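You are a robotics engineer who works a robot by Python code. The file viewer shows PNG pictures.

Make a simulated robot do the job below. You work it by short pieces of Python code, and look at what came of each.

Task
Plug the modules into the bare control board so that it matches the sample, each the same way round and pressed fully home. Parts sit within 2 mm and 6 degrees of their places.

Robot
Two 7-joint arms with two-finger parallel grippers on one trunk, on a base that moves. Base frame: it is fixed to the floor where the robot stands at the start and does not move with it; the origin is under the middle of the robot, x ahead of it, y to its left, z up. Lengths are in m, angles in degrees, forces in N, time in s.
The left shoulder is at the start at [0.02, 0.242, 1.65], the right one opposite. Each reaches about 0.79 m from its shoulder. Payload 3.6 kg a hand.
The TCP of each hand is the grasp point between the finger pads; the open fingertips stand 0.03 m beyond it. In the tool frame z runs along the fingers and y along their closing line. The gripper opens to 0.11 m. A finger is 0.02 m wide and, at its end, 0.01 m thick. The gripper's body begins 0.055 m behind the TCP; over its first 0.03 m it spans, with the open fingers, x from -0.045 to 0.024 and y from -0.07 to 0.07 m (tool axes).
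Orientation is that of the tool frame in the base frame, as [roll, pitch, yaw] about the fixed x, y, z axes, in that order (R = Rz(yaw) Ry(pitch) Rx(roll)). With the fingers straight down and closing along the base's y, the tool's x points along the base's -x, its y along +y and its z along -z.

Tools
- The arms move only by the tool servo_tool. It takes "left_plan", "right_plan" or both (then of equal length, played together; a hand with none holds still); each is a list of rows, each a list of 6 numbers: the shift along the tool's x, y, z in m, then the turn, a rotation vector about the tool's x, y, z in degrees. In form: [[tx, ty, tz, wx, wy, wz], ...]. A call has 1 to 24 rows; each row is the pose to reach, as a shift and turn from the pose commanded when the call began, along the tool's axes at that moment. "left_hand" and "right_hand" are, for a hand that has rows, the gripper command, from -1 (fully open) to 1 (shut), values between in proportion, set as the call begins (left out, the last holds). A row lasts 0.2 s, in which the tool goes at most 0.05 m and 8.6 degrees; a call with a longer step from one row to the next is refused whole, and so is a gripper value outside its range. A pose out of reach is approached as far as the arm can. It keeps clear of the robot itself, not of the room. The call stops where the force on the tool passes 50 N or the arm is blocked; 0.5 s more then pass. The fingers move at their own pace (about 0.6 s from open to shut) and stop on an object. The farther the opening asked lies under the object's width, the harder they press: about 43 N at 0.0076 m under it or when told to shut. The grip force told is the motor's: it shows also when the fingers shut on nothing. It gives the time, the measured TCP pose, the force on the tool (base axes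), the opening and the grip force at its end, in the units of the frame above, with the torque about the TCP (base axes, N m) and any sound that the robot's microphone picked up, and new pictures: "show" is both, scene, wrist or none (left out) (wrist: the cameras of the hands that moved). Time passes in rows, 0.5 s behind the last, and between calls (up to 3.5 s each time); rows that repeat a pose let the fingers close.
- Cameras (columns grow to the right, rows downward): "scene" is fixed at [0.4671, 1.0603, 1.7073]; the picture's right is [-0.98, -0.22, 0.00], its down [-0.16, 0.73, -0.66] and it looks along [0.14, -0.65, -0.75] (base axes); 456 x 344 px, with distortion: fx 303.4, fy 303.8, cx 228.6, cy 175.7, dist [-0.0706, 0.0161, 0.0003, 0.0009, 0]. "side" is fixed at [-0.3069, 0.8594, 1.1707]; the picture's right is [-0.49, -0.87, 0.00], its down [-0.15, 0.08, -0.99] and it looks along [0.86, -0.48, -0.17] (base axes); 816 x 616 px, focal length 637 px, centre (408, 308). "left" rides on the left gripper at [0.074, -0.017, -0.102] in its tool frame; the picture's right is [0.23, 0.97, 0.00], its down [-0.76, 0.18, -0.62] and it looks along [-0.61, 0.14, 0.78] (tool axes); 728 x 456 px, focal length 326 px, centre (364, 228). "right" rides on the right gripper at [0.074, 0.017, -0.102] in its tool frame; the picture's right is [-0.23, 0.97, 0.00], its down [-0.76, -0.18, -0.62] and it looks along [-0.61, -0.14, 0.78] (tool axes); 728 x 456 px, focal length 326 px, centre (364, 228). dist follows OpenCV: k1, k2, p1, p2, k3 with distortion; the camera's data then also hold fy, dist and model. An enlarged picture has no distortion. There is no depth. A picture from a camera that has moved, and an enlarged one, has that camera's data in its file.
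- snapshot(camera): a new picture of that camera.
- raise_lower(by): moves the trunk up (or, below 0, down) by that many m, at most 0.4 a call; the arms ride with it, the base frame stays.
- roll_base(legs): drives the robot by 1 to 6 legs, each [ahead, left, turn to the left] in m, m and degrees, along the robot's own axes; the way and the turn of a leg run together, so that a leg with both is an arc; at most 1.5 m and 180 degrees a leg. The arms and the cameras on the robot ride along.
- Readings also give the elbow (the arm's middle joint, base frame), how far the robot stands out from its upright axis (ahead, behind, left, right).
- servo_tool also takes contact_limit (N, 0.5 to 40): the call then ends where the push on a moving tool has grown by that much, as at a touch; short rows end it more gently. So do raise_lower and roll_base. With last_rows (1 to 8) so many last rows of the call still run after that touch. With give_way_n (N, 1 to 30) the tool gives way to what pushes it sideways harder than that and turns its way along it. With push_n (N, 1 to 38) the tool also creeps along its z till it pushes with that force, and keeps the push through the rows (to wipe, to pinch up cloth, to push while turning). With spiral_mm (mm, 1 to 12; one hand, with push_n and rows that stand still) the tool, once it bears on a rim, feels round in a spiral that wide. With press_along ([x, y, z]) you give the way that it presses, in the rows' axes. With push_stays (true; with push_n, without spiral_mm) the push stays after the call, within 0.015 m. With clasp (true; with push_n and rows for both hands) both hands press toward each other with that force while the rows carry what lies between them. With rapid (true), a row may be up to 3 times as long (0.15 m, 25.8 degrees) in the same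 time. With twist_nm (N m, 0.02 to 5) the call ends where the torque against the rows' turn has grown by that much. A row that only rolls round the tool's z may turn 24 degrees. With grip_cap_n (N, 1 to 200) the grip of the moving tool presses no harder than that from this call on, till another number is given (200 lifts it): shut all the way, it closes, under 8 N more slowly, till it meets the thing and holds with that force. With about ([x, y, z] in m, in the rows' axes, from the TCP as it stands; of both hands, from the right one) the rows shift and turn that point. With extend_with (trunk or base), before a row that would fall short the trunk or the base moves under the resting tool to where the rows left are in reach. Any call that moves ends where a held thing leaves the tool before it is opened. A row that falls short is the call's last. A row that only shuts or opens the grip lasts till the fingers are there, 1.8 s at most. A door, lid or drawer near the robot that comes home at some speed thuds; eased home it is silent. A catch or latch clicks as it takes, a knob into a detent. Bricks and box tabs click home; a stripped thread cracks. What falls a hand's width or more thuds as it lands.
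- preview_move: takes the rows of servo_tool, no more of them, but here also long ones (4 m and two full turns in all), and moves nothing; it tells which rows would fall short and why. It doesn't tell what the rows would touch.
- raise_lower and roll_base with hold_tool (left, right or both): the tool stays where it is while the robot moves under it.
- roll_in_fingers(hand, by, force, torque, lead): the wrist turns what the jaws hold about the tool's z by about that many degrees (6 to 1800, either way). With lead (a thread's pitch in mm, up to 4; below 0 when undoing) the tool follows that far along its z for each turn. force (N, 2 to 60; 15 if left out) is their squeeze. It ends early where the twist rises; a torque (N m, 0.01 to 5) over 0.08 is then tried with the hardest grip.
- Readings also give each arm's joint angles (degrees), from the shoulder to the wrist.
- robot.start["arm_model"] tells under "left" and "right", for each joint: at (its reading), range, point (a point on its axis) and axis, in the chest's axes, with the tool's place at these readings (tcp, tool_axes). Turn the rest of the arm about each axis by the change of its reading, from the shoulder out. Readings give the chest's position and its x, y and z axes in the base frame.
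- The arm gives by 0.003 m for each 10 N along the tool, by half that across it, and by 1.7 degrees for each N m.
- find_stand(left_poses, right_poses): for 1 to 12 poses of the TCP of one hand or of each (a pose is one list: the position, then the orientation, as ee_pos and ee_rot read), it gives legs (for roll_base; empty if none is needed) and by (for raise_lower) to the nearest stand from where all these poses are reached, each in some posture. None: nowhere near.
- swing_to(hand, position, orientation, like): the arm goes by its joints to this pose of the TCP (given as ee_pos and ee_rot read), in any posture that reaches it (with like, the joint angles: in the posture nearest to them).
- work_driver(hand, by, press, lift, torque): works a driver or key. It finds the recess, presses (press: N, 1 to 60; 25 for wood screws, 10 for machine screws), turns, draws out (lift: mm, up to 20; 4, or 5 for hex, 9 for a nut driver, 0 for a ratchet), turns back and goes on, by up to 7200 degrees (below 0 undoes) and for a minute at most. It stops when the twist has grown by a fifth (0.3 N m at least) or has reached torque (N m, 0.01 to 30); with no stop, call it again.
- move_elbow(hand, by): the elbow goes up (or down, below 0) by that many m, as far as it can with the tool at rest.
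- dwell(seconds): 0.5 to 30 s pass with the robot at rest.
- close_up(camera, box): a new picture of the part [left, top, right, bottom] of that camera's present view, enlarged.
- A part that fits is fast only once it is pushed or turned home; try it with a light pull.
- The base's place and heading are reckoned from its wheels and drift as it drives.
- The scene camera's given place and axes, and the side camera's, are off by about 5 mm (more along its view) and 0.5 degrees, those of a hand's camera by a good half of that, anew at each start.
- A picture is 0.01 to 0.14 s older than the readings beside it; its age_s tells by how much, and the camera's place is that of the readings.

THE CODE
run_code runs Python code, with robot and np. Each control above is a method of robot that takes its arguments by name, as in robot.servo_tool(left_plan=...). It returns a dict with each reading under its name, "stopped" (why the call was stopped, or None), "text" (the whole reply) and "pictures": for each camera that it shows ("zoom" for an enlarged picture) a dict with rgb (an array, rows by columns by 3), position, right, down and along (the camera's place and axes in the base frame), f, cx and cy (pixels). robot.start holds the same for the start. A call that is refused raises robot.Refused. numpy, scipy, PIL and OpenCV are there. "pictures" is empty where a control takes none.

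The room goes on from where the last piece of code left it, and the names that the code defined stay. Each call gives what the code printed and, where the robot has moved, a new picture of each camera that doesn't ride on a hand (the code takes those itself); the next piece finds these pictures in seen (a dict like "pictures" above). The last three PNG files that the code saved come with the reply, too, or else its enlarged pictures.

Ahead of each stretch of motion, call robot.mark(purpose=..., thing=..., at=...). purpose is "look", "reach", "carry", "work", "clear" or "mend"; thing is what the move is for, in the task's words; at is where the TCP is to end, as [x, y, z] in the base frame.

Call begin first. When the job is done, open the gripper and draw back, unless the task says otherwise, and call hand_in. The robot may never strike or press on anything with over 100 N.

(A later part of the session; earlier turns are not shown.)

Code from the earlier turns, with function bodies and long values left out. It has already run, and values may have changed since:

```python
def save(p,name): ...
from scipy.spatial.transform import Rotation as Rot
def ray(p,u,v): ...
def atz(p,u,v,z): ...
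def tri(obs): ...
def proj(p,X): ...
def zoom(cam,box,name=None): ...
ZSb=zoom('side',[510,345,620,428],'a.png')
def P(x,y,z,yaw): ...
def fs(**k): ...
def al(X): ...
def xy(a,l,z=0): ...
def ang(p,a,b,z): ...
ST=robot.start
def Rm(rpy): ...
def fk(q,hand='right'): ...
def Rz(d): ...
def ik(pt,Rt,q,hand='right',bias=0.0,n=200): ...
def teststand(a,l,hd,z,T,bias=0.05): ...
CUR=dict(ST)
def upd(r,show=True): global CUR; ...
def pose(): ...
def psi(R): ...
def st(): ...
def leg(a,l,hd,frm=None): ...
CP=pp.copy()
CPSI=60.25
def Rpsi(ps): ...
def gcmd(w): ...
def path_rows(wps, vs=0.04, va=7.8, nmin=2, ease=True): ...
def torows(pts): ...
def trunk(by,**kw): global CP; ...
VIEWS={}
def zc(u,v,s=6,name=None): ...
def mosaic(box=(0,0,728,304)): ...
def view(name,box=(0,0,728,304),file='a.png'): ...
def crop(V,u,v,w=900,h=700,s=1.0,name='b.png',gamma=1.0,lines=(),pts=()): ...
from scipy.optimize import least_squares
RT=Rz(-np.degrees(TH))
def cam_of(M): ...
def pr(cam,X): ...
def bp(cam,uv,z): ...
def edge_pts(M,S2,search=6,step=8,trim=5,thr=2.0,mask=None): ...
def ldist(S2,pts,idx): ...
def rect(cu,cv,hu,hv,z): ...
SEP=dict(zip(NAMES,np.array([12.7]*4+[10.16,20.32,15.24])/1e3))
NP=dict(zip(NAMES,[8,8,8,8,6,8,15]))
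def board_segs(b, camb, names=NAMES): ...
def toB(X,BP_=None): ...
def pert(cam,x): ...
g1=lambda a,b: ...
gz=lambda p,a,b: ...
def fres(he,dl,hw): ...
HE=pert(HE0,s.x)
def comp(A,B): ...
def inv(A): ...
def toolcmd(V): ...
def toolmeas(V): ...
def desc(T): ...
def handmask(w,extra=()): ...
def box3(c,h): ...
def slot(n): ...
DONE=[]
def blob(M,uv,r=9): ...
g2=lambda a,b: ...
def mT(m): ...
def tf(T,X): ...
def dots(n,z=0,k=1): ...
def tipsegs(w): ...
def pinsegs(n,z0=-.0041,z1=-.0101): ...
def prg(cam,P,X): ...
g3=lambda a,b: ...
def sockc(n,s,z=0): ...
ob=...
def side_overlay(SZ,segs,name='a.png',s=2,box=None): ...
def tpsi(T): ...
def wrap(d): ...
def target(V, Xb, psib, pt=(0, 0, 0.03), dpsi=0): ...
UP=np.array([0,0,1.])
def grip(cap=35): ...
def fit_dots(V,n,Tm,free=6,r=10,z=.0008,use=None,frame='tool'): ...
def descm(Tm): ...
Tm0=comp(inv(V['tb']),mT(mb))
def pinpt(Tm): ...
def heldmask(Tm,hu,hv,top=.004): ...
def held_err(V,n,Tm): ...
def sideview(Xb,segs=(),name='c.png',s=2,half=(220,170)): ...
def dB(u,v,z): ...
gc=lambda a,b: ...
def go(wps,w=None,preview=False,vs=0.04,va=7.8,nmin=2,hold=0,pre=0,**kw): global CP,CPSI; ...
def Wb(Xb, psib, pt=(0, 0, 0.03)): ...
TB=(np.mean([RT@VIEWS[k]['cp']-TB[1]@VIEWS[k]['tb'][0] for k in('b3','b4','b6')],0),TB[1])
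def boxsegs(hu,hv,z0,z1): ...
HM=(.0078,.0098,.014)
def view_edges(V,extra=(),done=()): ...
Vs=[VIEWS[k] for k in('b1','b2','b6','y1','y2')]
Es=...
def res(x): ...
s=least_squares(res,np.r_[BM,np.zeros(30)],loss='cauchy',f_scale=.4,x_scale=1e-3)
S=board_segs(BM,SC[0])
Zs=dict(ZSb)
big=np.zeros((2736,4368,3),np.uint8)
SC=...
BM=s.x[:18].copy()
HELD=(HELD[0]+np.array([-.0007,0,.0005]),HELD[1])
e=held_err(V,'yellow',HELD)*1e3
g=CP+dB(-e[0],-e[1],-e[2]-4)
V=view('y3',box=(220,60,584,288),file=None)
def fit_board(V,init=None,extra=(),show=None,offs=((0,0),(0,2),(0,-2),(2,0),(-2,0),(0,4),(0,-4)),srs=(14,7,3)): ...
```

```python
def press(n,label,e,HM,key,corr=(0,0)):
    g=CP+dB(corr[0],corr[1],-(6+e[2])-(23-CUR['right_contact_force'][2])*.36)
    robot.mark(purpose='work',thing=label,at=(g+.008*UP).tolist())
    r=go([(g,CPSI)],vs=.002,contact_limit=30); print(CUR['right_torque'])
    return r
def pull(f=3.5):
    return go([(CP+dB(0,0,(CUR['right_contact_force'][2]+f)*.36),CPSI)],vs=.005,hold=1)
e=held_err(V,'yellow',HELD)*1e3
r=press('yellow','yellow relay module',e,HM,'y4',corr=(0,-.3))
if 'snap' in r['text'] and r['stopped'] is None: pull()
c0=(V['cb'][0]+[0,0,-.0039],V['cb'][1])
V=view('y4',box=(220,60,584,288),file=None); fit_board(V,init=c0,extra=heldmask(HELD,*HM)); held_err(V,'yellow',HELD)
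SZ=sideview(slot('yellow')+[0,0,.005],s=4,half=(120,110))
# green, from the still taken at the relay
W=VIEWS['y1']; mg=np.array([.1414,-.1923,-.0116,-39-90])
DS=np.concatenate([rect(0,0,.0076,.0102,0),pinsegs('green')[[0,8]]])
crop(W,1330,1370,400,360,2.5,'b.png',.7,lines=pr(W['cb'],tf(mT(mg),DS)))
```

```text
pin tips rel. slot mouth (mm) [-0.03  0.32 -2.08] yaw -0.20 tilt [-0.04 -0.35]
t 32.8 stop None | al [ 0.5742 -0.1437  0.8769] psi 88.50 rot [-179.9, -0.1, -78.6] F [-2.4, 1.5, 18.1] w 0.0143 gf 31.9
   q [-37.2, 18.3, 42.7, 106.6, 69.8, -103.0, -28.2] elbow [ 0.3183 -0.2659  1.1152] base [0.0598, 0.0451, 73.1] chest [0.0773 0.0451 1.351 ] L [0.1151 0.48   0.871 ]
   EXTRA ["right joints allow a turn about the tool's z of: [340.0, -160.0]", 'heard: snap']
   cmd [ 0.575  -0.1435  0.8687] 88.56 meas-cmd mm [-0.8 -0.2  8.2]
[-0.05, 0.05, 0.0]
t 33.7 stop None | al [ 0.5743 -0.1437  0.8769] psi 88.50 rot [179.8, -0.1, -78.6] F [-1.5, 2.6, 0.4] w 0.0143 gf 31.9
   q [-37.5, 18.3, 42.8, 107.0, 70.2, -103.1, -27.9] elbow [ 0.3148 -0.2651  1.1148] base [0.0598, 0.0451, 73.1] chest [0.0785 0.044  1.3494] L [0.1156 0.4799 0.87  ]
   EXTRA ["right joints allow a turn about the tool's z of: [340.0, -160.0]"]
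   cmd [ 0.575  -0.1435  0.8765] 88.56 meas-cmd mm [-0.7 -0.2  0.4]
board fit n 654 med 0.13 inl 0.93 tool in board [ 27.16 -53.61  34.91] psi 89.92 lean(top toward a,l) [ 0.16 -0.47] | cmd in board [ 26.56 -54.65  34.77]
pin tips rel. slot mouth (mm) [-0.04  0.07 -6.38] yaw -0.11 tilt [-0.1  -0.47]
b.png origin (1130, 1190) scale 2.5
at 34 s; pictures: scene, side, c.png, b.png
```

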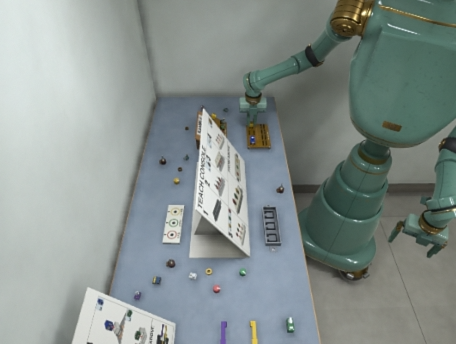

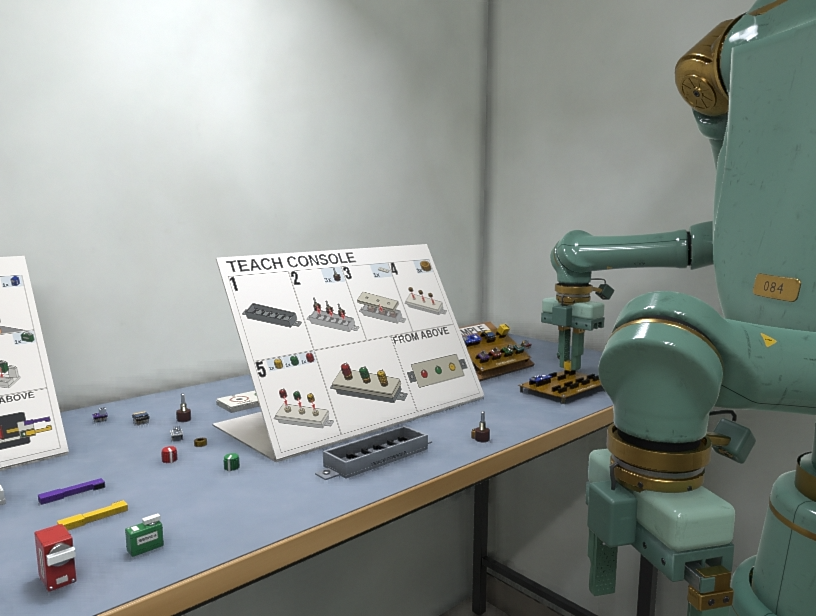

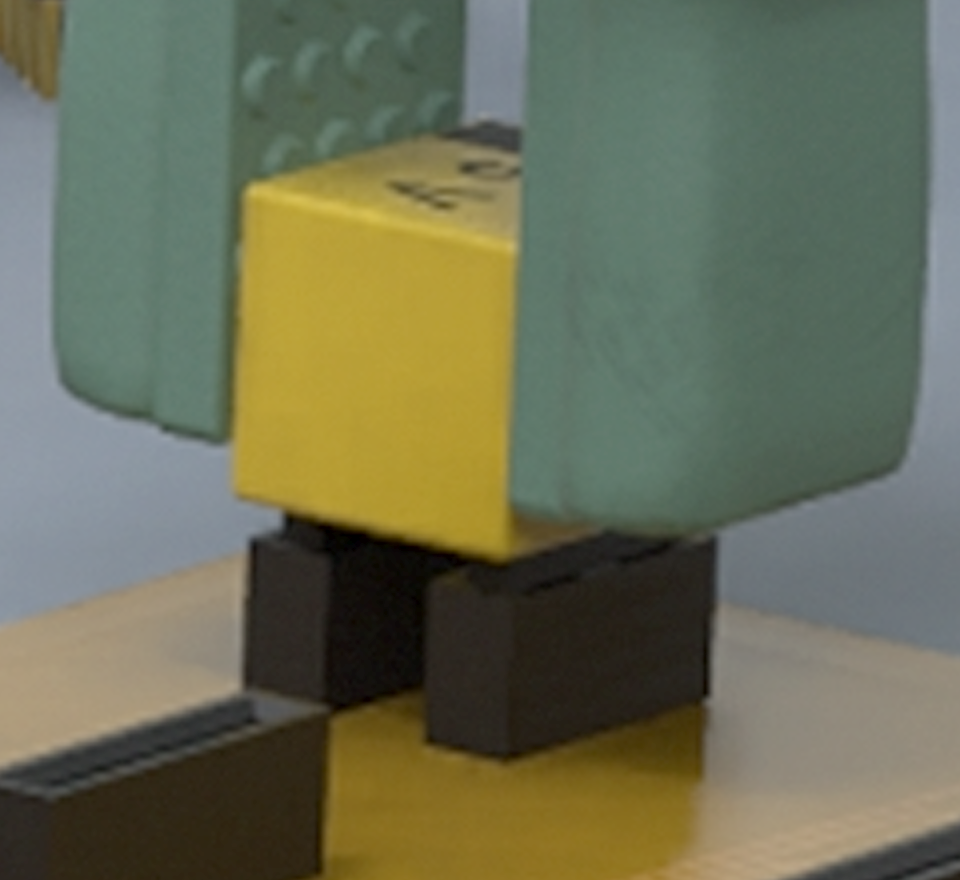

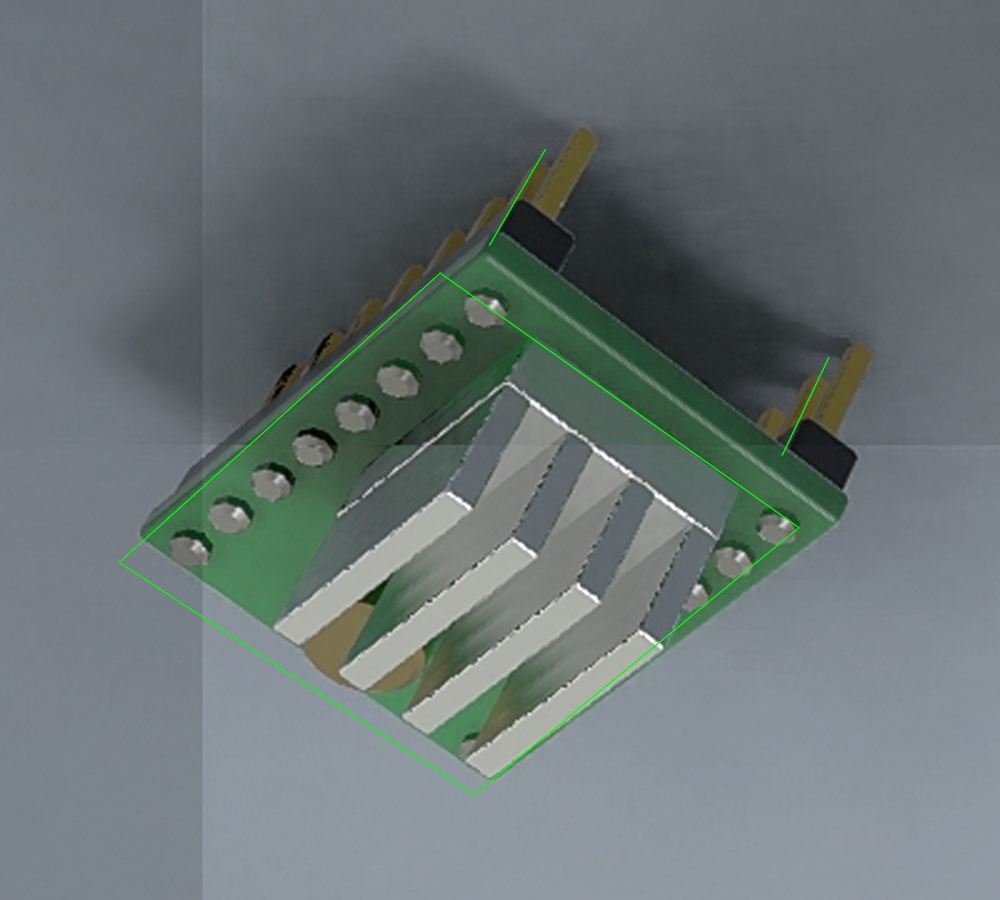

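```python
go([(CP+dB(0,0,1.6),CPSI)],nmin=1,hold=1)
SZ=sideview(slot('yellow')+[0,0,.005],s=3,half=(120,110),name='a.png')
def fit_pts(cam,Tm,X,uv,free=(0,1,5)):
    free=list(free)
    def f(y): x=np.zeros(6); x[free]=y; return pert(Tm,x)
    s=least_squares(lambda y:(pr(cam,tf(f(y),X))-uv).ravel(),np.zeros(len(free)),x_scale=1e-3); print('rms px %.2f'%np.sqrt((s.fun**2).mean()),end=' '); return f(s.x)
def m4(T): return np.r_[T[0],np.degrees(np.arctan2(T[1][1,0],T[1][0,0]))]
gg=lambda a,b:np.array([1130+(a+.5)/2.5-.5,1190+(b+.5)/2.5-.5])
print(pr(W['cb'],tf(mT(mg),dots('green')[[0,8]])),gg(486,308))
D=dots('green',.0005); Pn=dots('green',-.0101)
Tg=fit_pts(W['cb'],mT(mg),np.array([D[8],D[11],D[15],D[0],D[1],Pn[8],Pn[0]]),np.array([gg(486,308),gg(356,414),gg(190,549),gg(776,527),gg(733,561),gg(587,137),gg(861,350)]))
mg=m4(Tg); print(mg)
if CUR['right_contact_force'][2]<-1.5:
    DONE.append('yellow')
    g,ps=Wb([mg[0],mg[1],-.0116-.0027],mg[3]+90)
    robot.mark(purpose='clear',thing='yellow relay module',at=(CP+.024*UP).tolist())
    go([(CP+.024*UP,CPSI)],w=.032,pre=1,vs=.02)
    robot.mark(purpose='reach',thing='green driver module',at=g.tolist())
    go([(CP+.008*UP,CPSI-4),(g+.05*UP,ps),(g,ps)],vs=.025)
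    V=view('g1',box=(220,100,462,252),file=None)
    Tm=comp(inv(comp(inv(TB),toolcmd(V))),mT(mg)); print(descm(Tm))
    crop(V,2150,1130,640,500,2,'b.png',.7,lines=pr(HE,tf(Tm,DS)),pts=pr(HE,tf(Tm,D)))
    SZ=sideview(mg[:3],s=4,half=(130,110))
```

```text
t 34.4 stop None | al [ 0.5744 -0.1439  0.8771] psi 88.50 rot [179.7, 0.0, -78.6] F [-1.1, 2.4, -4.1] w 0.0143 gf 31.6
   q [-37.6, 18.3, 42.8, 107.0, 70.3, -103.1, -27.9] elbow [ 0.3148 -0.2651  1.1148] base [0.0598, 0.0451, 73.1] chest [0.0795 0.0441 1.3495] L [0.1159 0.4798 0.87  ]
   EXTRA ["right joints allow a turn about the tool's z of: [340.0, -160.0]"]
   cmd [ 0.575  -0.1435  0.8781] 88.56 meas-cmd mm [-0.6 -0.4 -1. ]
[[1428.9932 1399.7252]
 [1309.2196 1315.1707]] [1324.1 1312.9]
rms px 0.39 [   0.1405   -0.1912   -0.0116 -131.1117]
t 36.6 stop None | al [ 0.5723 -0.144   0.9019] psi 88.40 rot [179.9, 0.0, -78.7] F [0.1, -1.1, 0.1] w 0.0325 gf 0.0
   q [-40.0, 19.8, 44.4, 111.4, 74.6, -107.0, -23.5] elbow [ 0.3192 -0.2751  1.1226] base [0.0598, 0.045, 73.1] chest [0.079  0.0439 1.3496] L [0.1156 0.4797 0.87  ]
   EXTRA ["right joints allow a turn about the tool's z of: [350.0, -160.0]"]
   cmd [ 0.575  -0.1435  0.9021] 88.56 meas-cmd mm [-2.7 -0.5 -0.2]
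t 40.9 stop None | al [ 0.6846 -0.2843  0.8572] psi -42.50 rot [180.0, 0.0, 150.4] F [-0.4, 0.8, 0.1] w 0.0325 gf 0.2
   q [-21.5, 30.0, 64.5, 64.2, 65.0, -99.2, 64.8] elbow [ 0.4058 -0.2251  1.1107] base [0.0598, 0.045, 73.1] chest [0.0795 0.0439 1.3498] L [0.1157 0.4798 0.8699]
   EXTRA ["right joints allow a turn about the tool's z of: [180.0, -240.0]"]
   cmd [ 0.6855 -0.2828  0.8574] -42.55 meas-cmd mm [-0.9 -1.5 -0.2]
in tool [-0.   0.  27.3] yaw -0.00 tilt [0. 0.]
b.png origin (1830, 880) scale 2
at 41 s; pictures: scene, side, a.png, b.png, c.png
```

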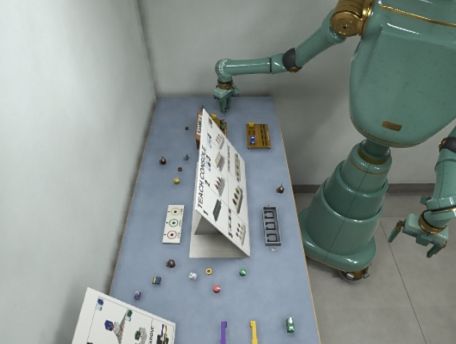

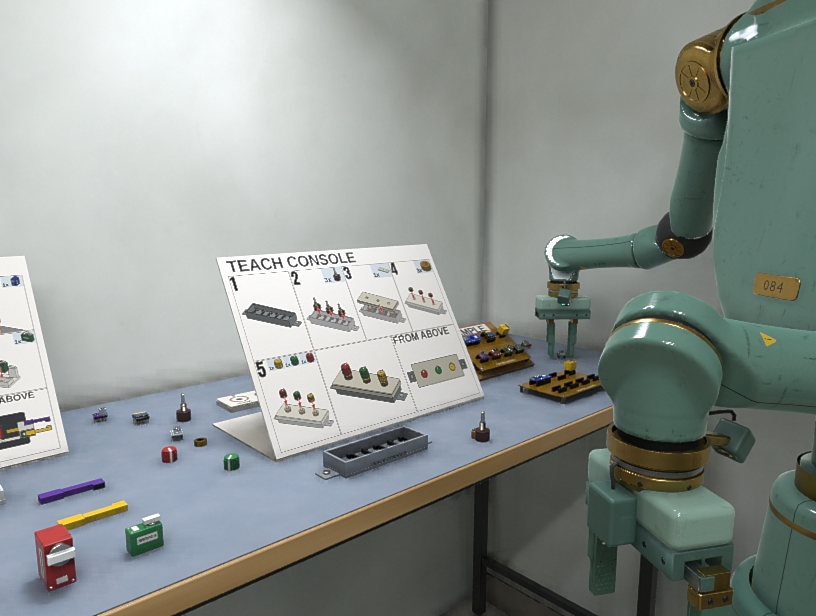

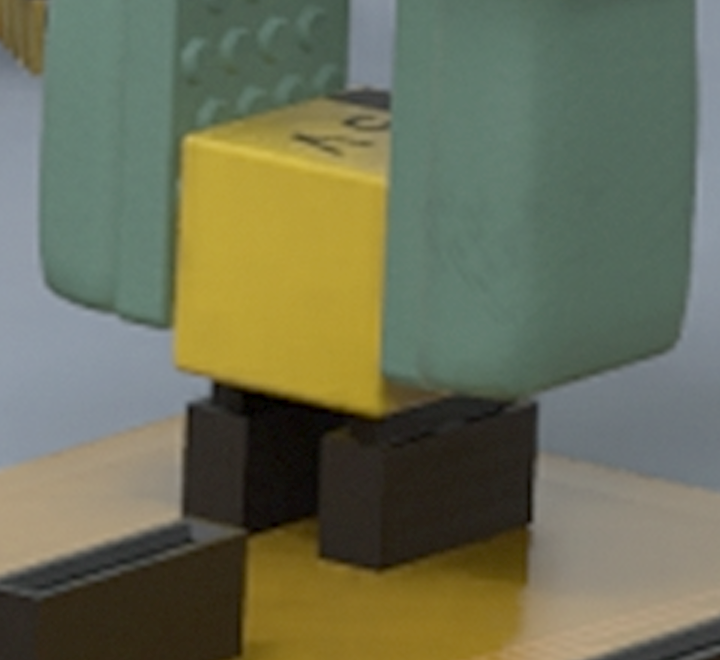

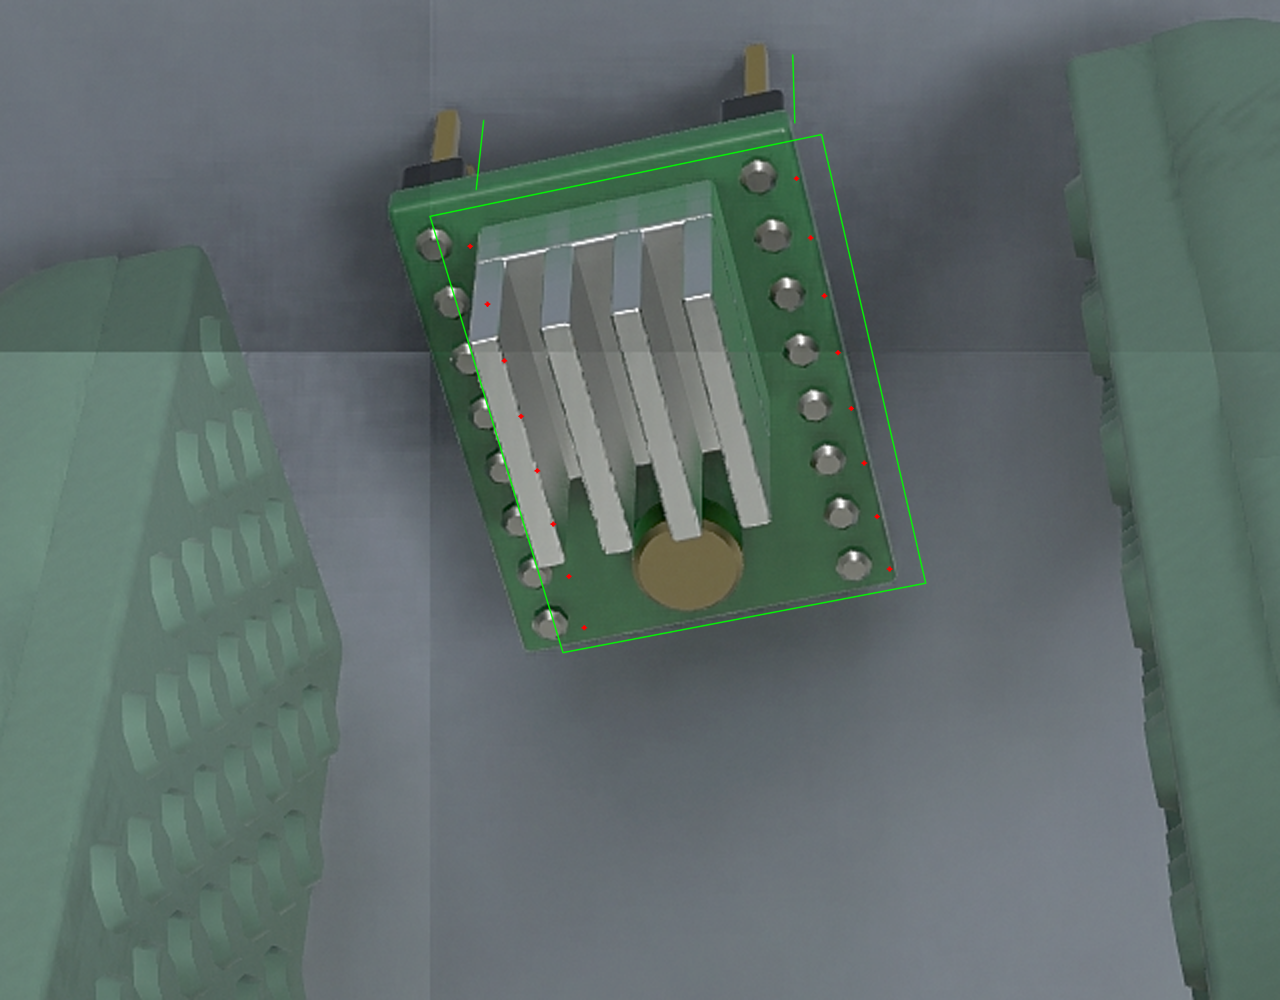

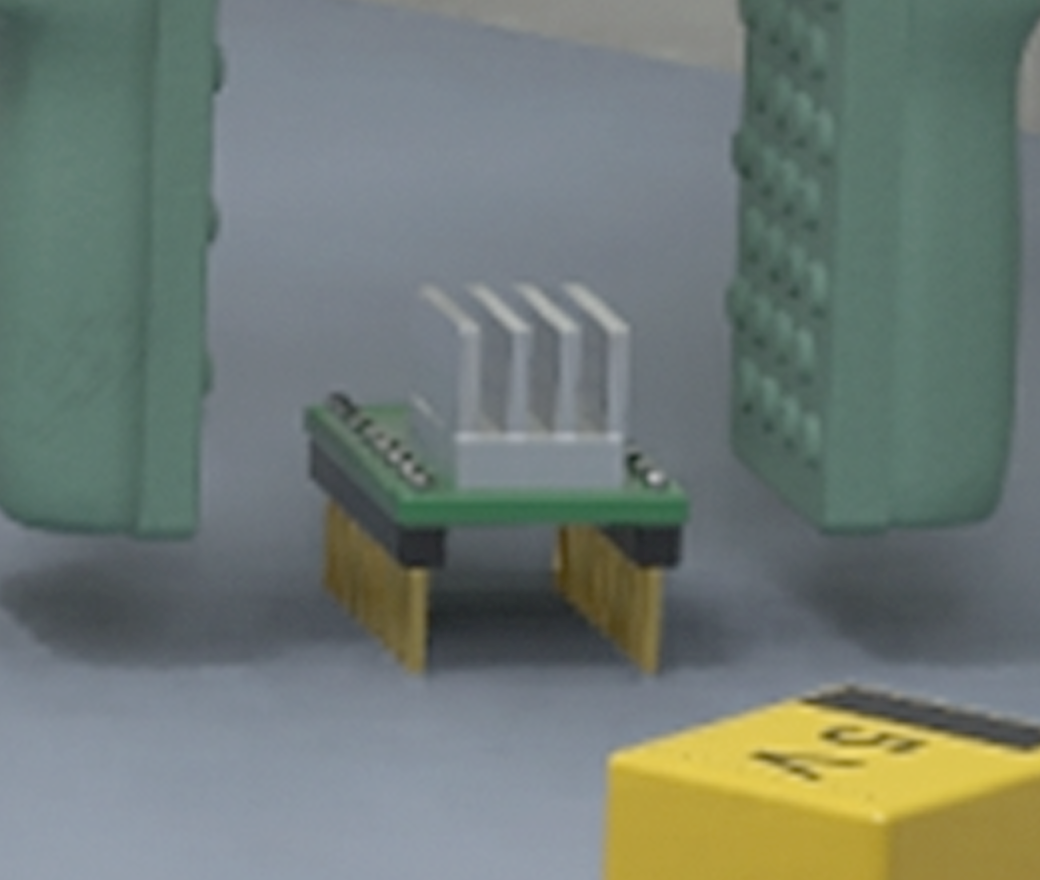

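```python
gg=lambda a,b:np.array([1830+(a+.5)/2-.5,880+(b+.5)/2-.5])
uv=np.array([gg(*p) for p in [(758.5,175.5),(772.5,235),(787,293.5),(801,350),(814.5,405.5),(828,459.5),(841,513),(854,565),(433.5,243.5),(450.5,302),(534.5,573),(550.5,623.5)]])
D=dots('green',.0003)
Tm=fit_pts(HE,Tm,D[[0,1,2,3,4,5,6,7,8,9,14,15]],uv,(0,1,2,5)); print(descm(Tm))
def dT(x,y,z): return Rpsi(CPSI)@np.array([x,y,z])*1e-3
go([(CP+dT(0,Tm[0][1]*1e3,.7),CPSI)],nmin=1)
grip()
V=view('g2',box=(300,130,421,282),file=None)
HELD=(np.array([Tm[0][0],0,.0272]),Tm[1])
crop(V,2170,1100,500,440,2.4,'b.png',.7,lines=pr(HE,tf(HELD,DS)),pts=pr(HE,tf(HELD,D)))
SZ=sideview(mg[:3],s=4,half=(130,110))
```

```text
rms px 0.16 in tool [ 0.14 -1.41 27.61] yaw 0.06 tilt [0. 0.]
t 41.7 stop None | al [ 0.6838 -0.2859  0.8566] psi -42.50 rot [179.9, 0.1, 150.4] F [-0.2, -0.3, -0.3] w 0.0325 gf 0.1
   q [-21.6, 29.9, 64.6, 64.0, 64.9, -98.7, 64.4] elbow [ 0.4047 -0.2268  1.1083] base [0.0598, 0.045, 73.1] chest [0.0794 0.0438 1.3498] L [0.1157 0.4797 0.87  ]
   EXTRA ["right joints allow a turn about the tool's z of: [180.0, -240.0]"]
   cmd [ 0.6845 -0.2839  0.8567] -42.55 meas-cmd mm [-0.7 -2.  -0.1]
t 43.1 stop None | al [ 0.6837 -0.2856  0.8566] psi -42.50 rot [179.9, 0.1, 150.4] F [0.4, 0.2, -0.1] w 0.0147 gf 30.9
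   q [-21.6, 29.9, 64.5, 64.1, 64.9, -98.8, 64.5] elbow [ 0.4047 -0.2268  1.1083] base [0.0598, 0.045, 73.1] chest [0.0794 0.0438 1.3498] L [0.1157 0.4797 0.87  ]
   EXTRA ['right_mean force: [-0.15, 0.24, 0.22]', "right joints allow a turn about the tool's z of: [180.0, -240.0]"]
   cmd [ 0.6845 -0.2839  0.8567] -42.55 meas-cmd mm [-0.8 -1.8 -0.1]
b.png origin (1920, 880) scale 2.4
at 43 s; pictures: scene, side, b.png, c.png
```

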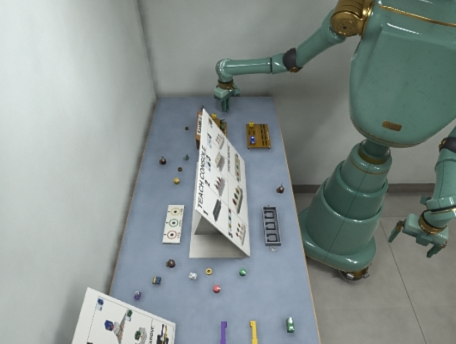

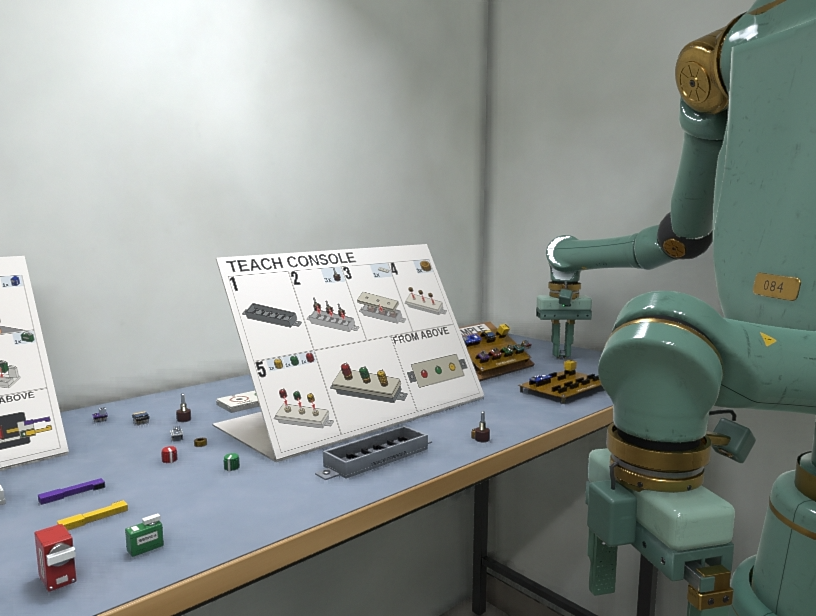

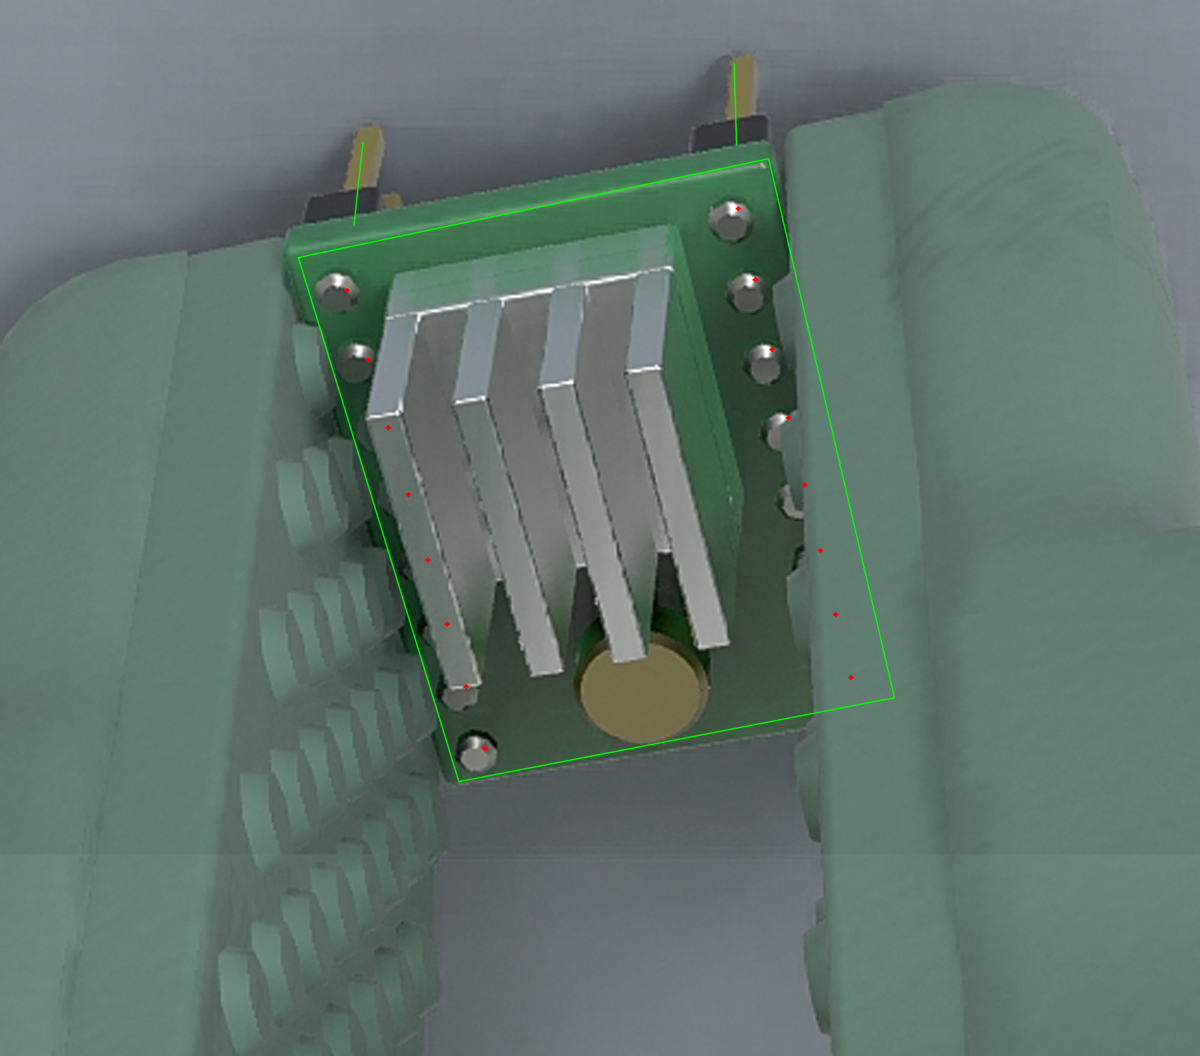

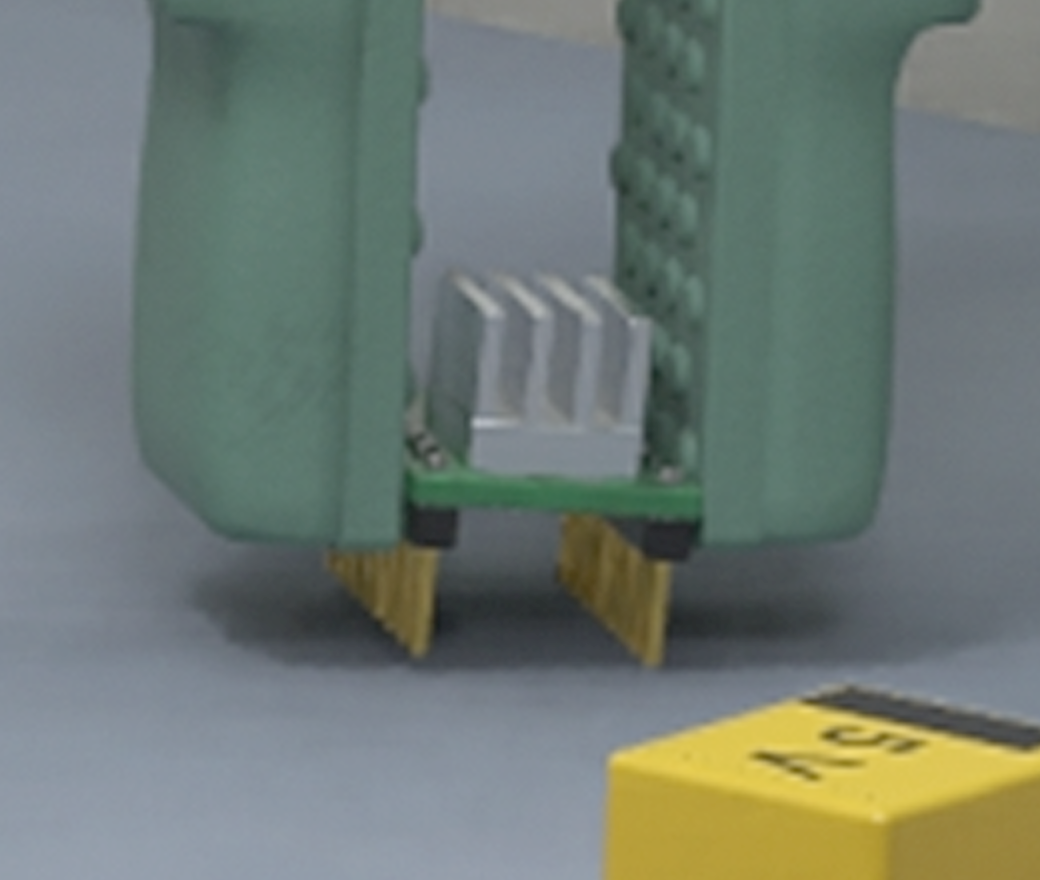

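```python
cm=comp(inv(Tm),HE)
fin_uv=np.array([gg(*p) for p in [(471,343),(711,293),(771,522),(538,569)]])
for h in(.008,.009,.010): print(h,np.round(bp(cm,fin_uv,h)[:,:2].ravel()*1e3,2))
print('base',np.round(bp(cm,np.array([gg(480,228),gg(712,180)]),0)[:,:2].ravel()*1e3,2))
tipuv=np.array([gg(756.5,44),gg(449,110)]); TIPS=bp(cm,tipuv,-.0101); print('tips',TIPS*1e3)
FIN=bp(cm,fin_uv,.009)
g2_=lambda a,b:np.array([1920+(a+.5)/2.4-.5,880+(b+.5)/2.4-.5])
X=np.vstack([FIN,TIPS,D[[0,1,2,8,9,15]]])
uv=np.array([g2_(*p) for p in [(367,417),(660,366),(729,644),(448,689),(744,56),(371,124),(731,220),(748,292),(765,363),(337.5,292),(357,362),(477,751)]])
HELD=fit_pts(HE,HELD,X,uv,range(6)); print(descm(HELD))
```

```text
0.008 [ 4.56 -8.53 -4.47 -8.56 -4.49  1.43  4.63  1.49]
0.009 [ 4.36 -9.06 -4.6  -9.09 -4.62  0.82  4.44  0.88]
0.01 [ 4.16 -9.59 -4.73 -9.63 -4.74  0.2   4.24  0.26]
base [ 4.5  -8.99 -4.58 -8.97]
tips [[ -6.4528  -9.3394 -10.1   ]
 [  6.2112  -9.3296 -10.1   ]]
rms px 0.33 in tool [ 0.59 -0.14 25.98] yaw 0.01 tilt [ 0.19 -3.33]
at 43 s; pictures: none, as the robot has not moved
```

```python
CT=np.zeros(2)
def Rfull(ps,t): return Rpsi(ps)@Rot.from_rotvec(np.r_[t,0],degrees=True).as_matrix()
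def toolcmd(V): return RT@V['cp'], RT@Rfull(V['cpsi'],V.get('ct',(0,0)))
def view(name,box=(0,0,728,304),file='a.png'):
    full=robot.snapshot(camera='right')['pictures']['right']
    V=dict(full=full,m=mosaic(box),cp=CP.copy(),cpsi=CPSI,ct=CT.copy(),cur=dict(CUR)); VIEWS[name]=V
    if file: save(full,file)
    return V
def path_rows(wps,vs=0.04,va=7.8,nmin=2,ease=True):
    P_=[np.r_[CP,CPSI,CT]]
    for w in wps: P_.append(np.r_[w[0],w[1],w[2] if len(w)>2 else P_[-1][4:]])
    P_=np.array(P_)
    for _ in range(4 if len(P_)>2 else 0):
        Q=[P_[0]]
        for i in range(len(P_)-1):
            k=min(.25,.035/max(np.linalg.norm(P_[i+1,:3]-P_[i,:3]),1e-6))
            if i>0: Q.append((1-k)*P_[i]+k*P_[i+1])
            if i<len(P_)-2: Q.append(k*P_[i]+(1-k)*P_[i+1])
        Q.append(P_[-1]); P_=np.array(Q)
    d=np.diff(P_,axis=0); c=np.maximum(np.linalg.norm(d[:,:3],axis=1)/vs,np.linalg.norm(d[:,3:],axis=1)/va)+1e-9
    s=np.r_[0,np.cumsum(c)]
    n=max(nmin,int(np.ceil(s[-1]+(1.0 if ease and s[-1]>.5 else 0))))
    w=np.ones(n)
    if ease and n>2: w[0]=w[-1]=.5
    t=np.cumsum(w)/w.sum()*s[-1]
    return np.stack([np.interp(t,s,P_[:,k]) for k in range(6)],1)
def torows(pts):
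    R=Rfull(CPSI,CT); rows=[]; prev=np.zeros(3)
    for p in pts:
        rv=Rot.from_matrix(R.T@Rfull(p[3],p[4:])).as_rotvec(degrees=True); n=np.linalg.norm(rv)
        if n>90 and np.linalg.norm(rv*(1-360/n)-prev)<np.linalg.norm(rv-prev): rv=rv*(1-360/n)
        prev=rv; rows.append([round(float(v),6) for v in np.r_[R.T@(p[:3]-CP),rv]])
    return rows
def go(wps,w=None,preview=False,vs=0.04,va=8.0,nmin=2,hold=0,pre=0,**kw):
    global CP,CPSI,CT
    pts=path_rows(wps,vs,va,nmin)
    if hold: pts=np.vstack([pts]+[pts[-1:]]*hold)
    if pre: pts=np.vstack([np.r_[CP,CPSI,CT]]*pre+[pts])
    if preview:
        print(len(pts),robot.preview_move(right_plan=torows(pts[np.unique(np.linspace(0,len(pts)-1,min(24,len(pts))).round().astype(int))]))['text']); return pts
    assert len(pts)<=24,len(pts)
    if w is not None: kw['right_hand']=gcmd(w)
    r=upd(robot.servo_tool(right_plan=torows(pts),**kw))
    ex=[l for l in r['text'].split('\n') if l.split(':')[0] not in ST and not l.startswith('left')]
    if ex: print('   EXTRA',ex)
    if r['stopped'] is None: CP=pts[-1,:3].copy(); CPSI=float(pts[-1,3]); CT=pts[-1,4:].copy()
    else: CP=pose()[0]; CPSI=CPSI+wrap(psi(pose()[1])-CPSI); raise RuntimeError('stopped: '+str(r['stopped']))
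    print('   cmd',al(CP),round(CPSI,2),np.round(CT,2),'meas-cmd mm',np.round(1000*(al(pose()[0])-al(CP)),1))
    return r
def level(Tm):
    # tool tilt (about its x,y) that makes the held module level
    n=Tm[1][:,2]; ax=np.cross(n,[0,0,-1.]); return np.degrees(ax[:2])
def Wb(Xb,psib,pt=(0,0,.03),t=(0,0)):
    ps=psib+np.degrees(np.arctan2(TB[1][1,0],TB[1][0,0]))
    return RT.T@tf(TB,np.array(Xb))-Rfull(ps,t)@np.array(pt), ps
t=level(HELD); print(t); HELD=(np.array([.00025,-.0002,.0266]),HELD[1])
g,ps=Wb(slot('green')+[-.0005,-.0008,.0035],90,pinpt(HELD),t)
robot.mark(purpose='carry',thing='green driver module',at=(g-.010*UP).tolist())
go([(CP+.06*UP,CPSI+15),(g+.034*UP,ps-5,t),(g,ps)],vs=.025)
V=view('g3',box=(220,0,584,304),file=None); HM=(.0078,.0102,.009)
fit_board(V,extra=heldmask(HELD,*HM),show='a.png'); held_err(V,'green',HELD)
crop(V,2170,1050,500,520,2.2,'b.png',.7,pts=pr(HE,tf(HELD,np.vstack([FIN,TIPS,D]))))
SZ=sideview(slot('green')+[0,0,.005],np.concatenate([tf(comp(V['tb'],HELD),pinsegs('green')[[0,7,15]]),board_segs(BM,SC[0],['green'])[4:]]),s=4,half=(120,110))
```

```text
[ 3.3325 -0.1895]
t 47.2 stop None | al [ 0.5222 -0.1082  0.8825] psi 88.50 rot [-176.8, 0.1, -78.6] F [0.1, -0.1, -0.5] w 0.0147 gf 30.4
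   q [-42.0, 12.6, 35.6, 119.5, 61.4, -100.4, -20.1] elbow [ 0.2757 -0.2677  1.12  ] base [0.0598, 0.045, 73.1] chest [0.0781 0.0426 1.3499] L [0.1156 0.4797 0.87  ]
   EXTRA ["right joints allow a turn about the tool's z of: [80.0, -180.0]"]
   cmd [ 0.5232 -0.1073  0.8819] 88.56 [ 3.33 -0.19] meas-cmd mm [-0.9 -0.9  0.6]
board fit n 635 med 0.15 inl 0.94 tool in board [-25.89 -18.92  40.89] psi 90.07 lean(top toward a,l) [-2.97 -0.45] | cmd in board [-26.16 -19.75  40.14]
a.png origin (768, 0) scale 0.45
pin tips rel. slot mouth (mm) [-0.46  0.2   4.23] yaw 0.07 tilt [ 0.36 -0.26]
b.png origin (1920, 790) scale 2.2
at 47 s; pictures: scene, side, a.png, b.png, c.png
```

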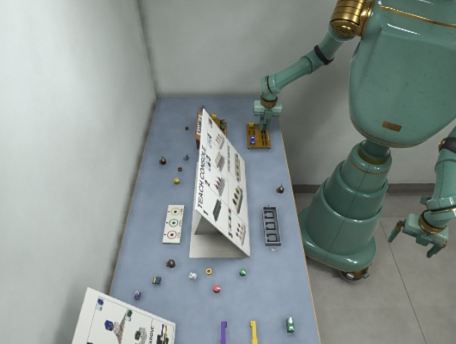

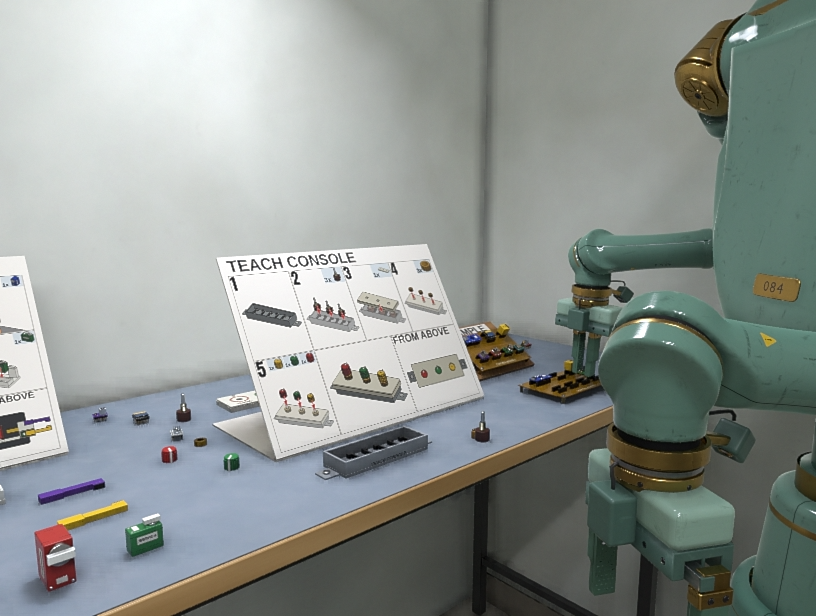

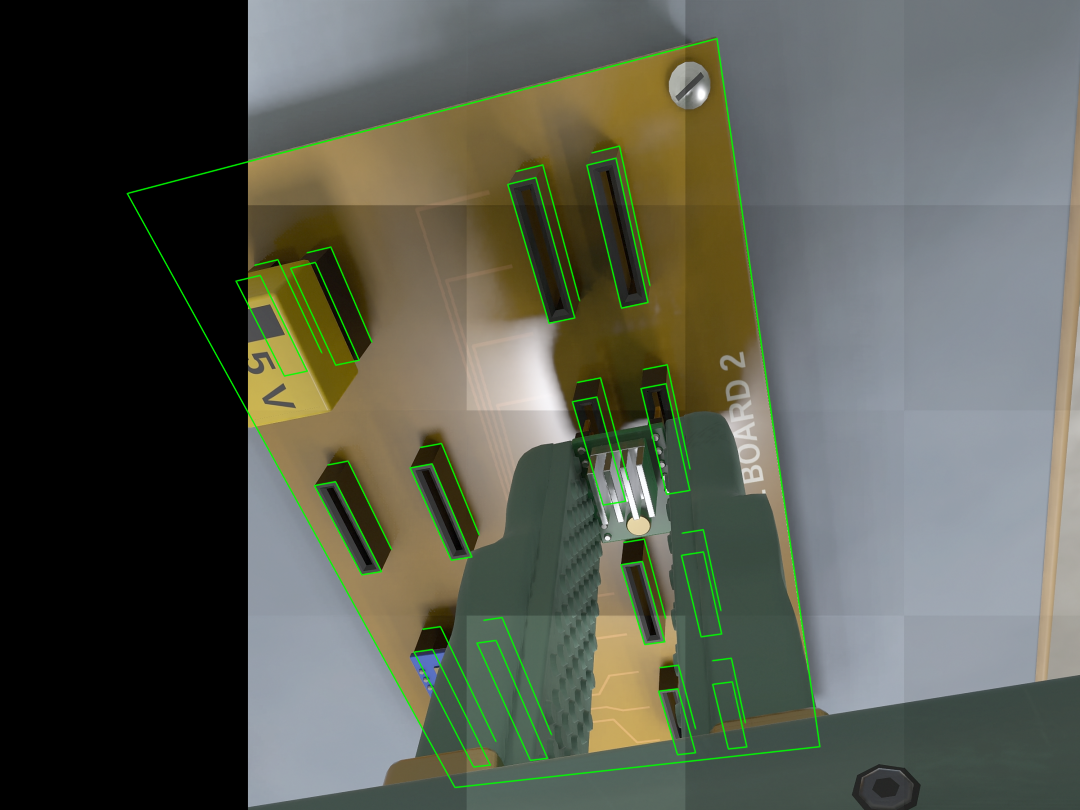

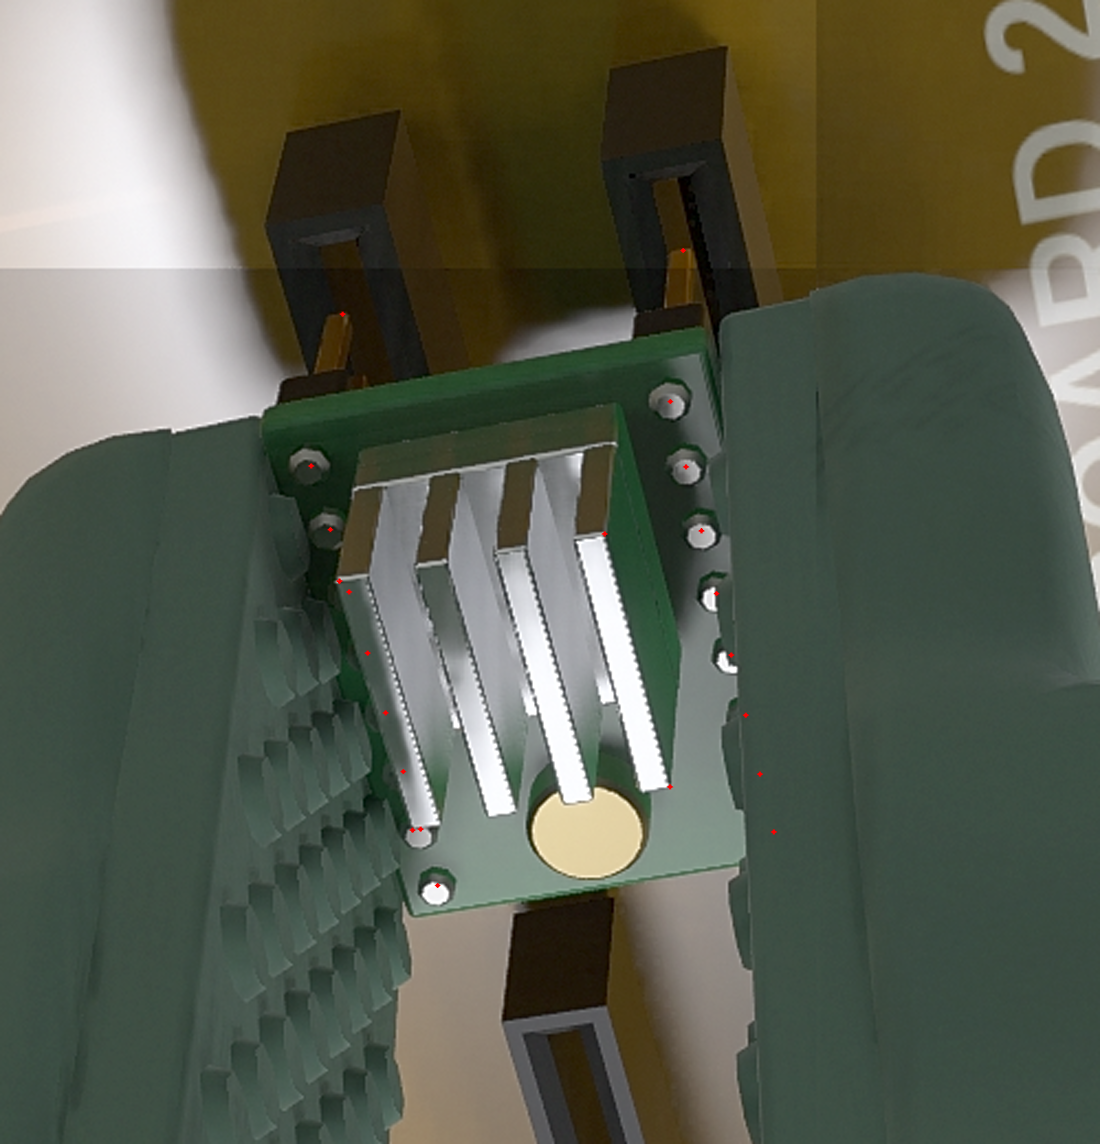

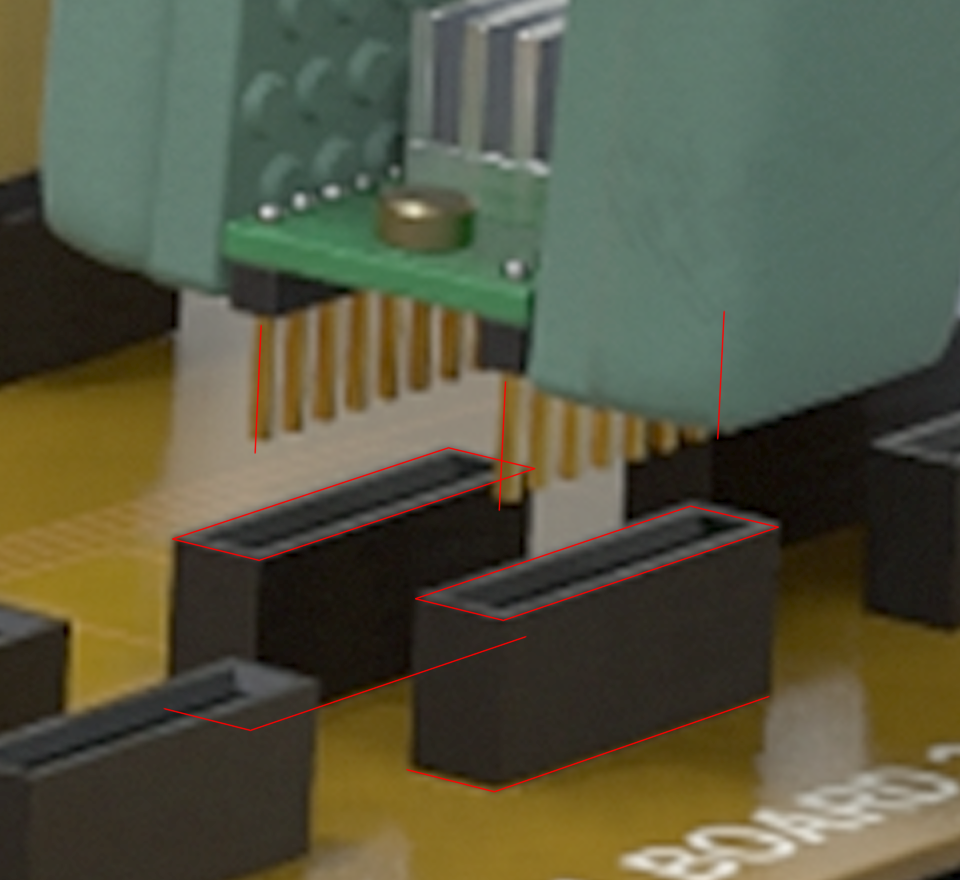

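```python
HELD=(np.array([.00055,-.00014,.02605]),HELD[1]); e=held_err(V,'green',HELD)*1e3
def enter(n,e,key,bias=(0,-.3),box=(220,0,584,304)):
    global V
    c0=(V['cb'][0]+np.array([-e[0],-e[1],-e[2]-2.3])*1e-3,V['cb'][1])
    go([(CP+dB(-e[0]+bias[0],-e[1]+bias[1],-1),CPSI),(CP+dB(-e[0]+bias[0],-e[1]+bias[1],-e[2]-4),CPSI)],vs=.003,contact_limit=12)
    V=view(key,box=box,file=None); fit_board(V,init=c0,extra=heldmask(HELD,*HM)); print(CUR['right_torque'])
    return held_err(V,n,HELD)*1e3
e=enter('green',e,'g4')
SZ=sideview(slot('green')+[0,0,.005],tf(comp(V['tb'],HELD),pinsegs('green')[[0,7,15]]),s=3,half=(120,110))
```

```text
pin tips rel. slot mouth (mm) [-0.55 -0.11  4.78] yaw 0.07 tilt [ 0.36 -0.26]
t 48.4 stop None | al [ 0.522  -0.1079  0.8749] psi 88.40 rot [-176.8, 0.1, -78.7] F [-0.5, -1.0, 7.0] w 0.0147 gf 30.4
   q [-41.5, 12.5, 35.1, 118.1, 60.3, -98.9, -21.1] elbow [ 0.2737 -0.2654  1.1155] base [0.0598, 0.045, 73.1] chest [0.0776 0.0427 1.3499] L [0.1153 0.4797 0.8699]
   EXTRA ["right joints allow a turn about the tool's z of: [80.0, -180.0]"]
   cmd [ 0.5237 -0.1075  0.8731] 88.56 [ 3.33 -0.19] meas-cmd mm [-1.7 -0.3  1.8]
board fit n 543 med 0.15 inl 0.94 tool in board [-25.41 -19.09  33.92] psi 90.00 lean(top toward a,l) [-2.97 -0.45] | cmd in board [-25.61 -19.95  31.37]
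[0.0, 0.01, 0.0]
pin tips rel. slot mouth (mm) [-0.07 -0.27 -2.19] yaw -0.00 tilt [ 0.36 -0.26]
at 48 s; pictures: scene, side, c.png
```

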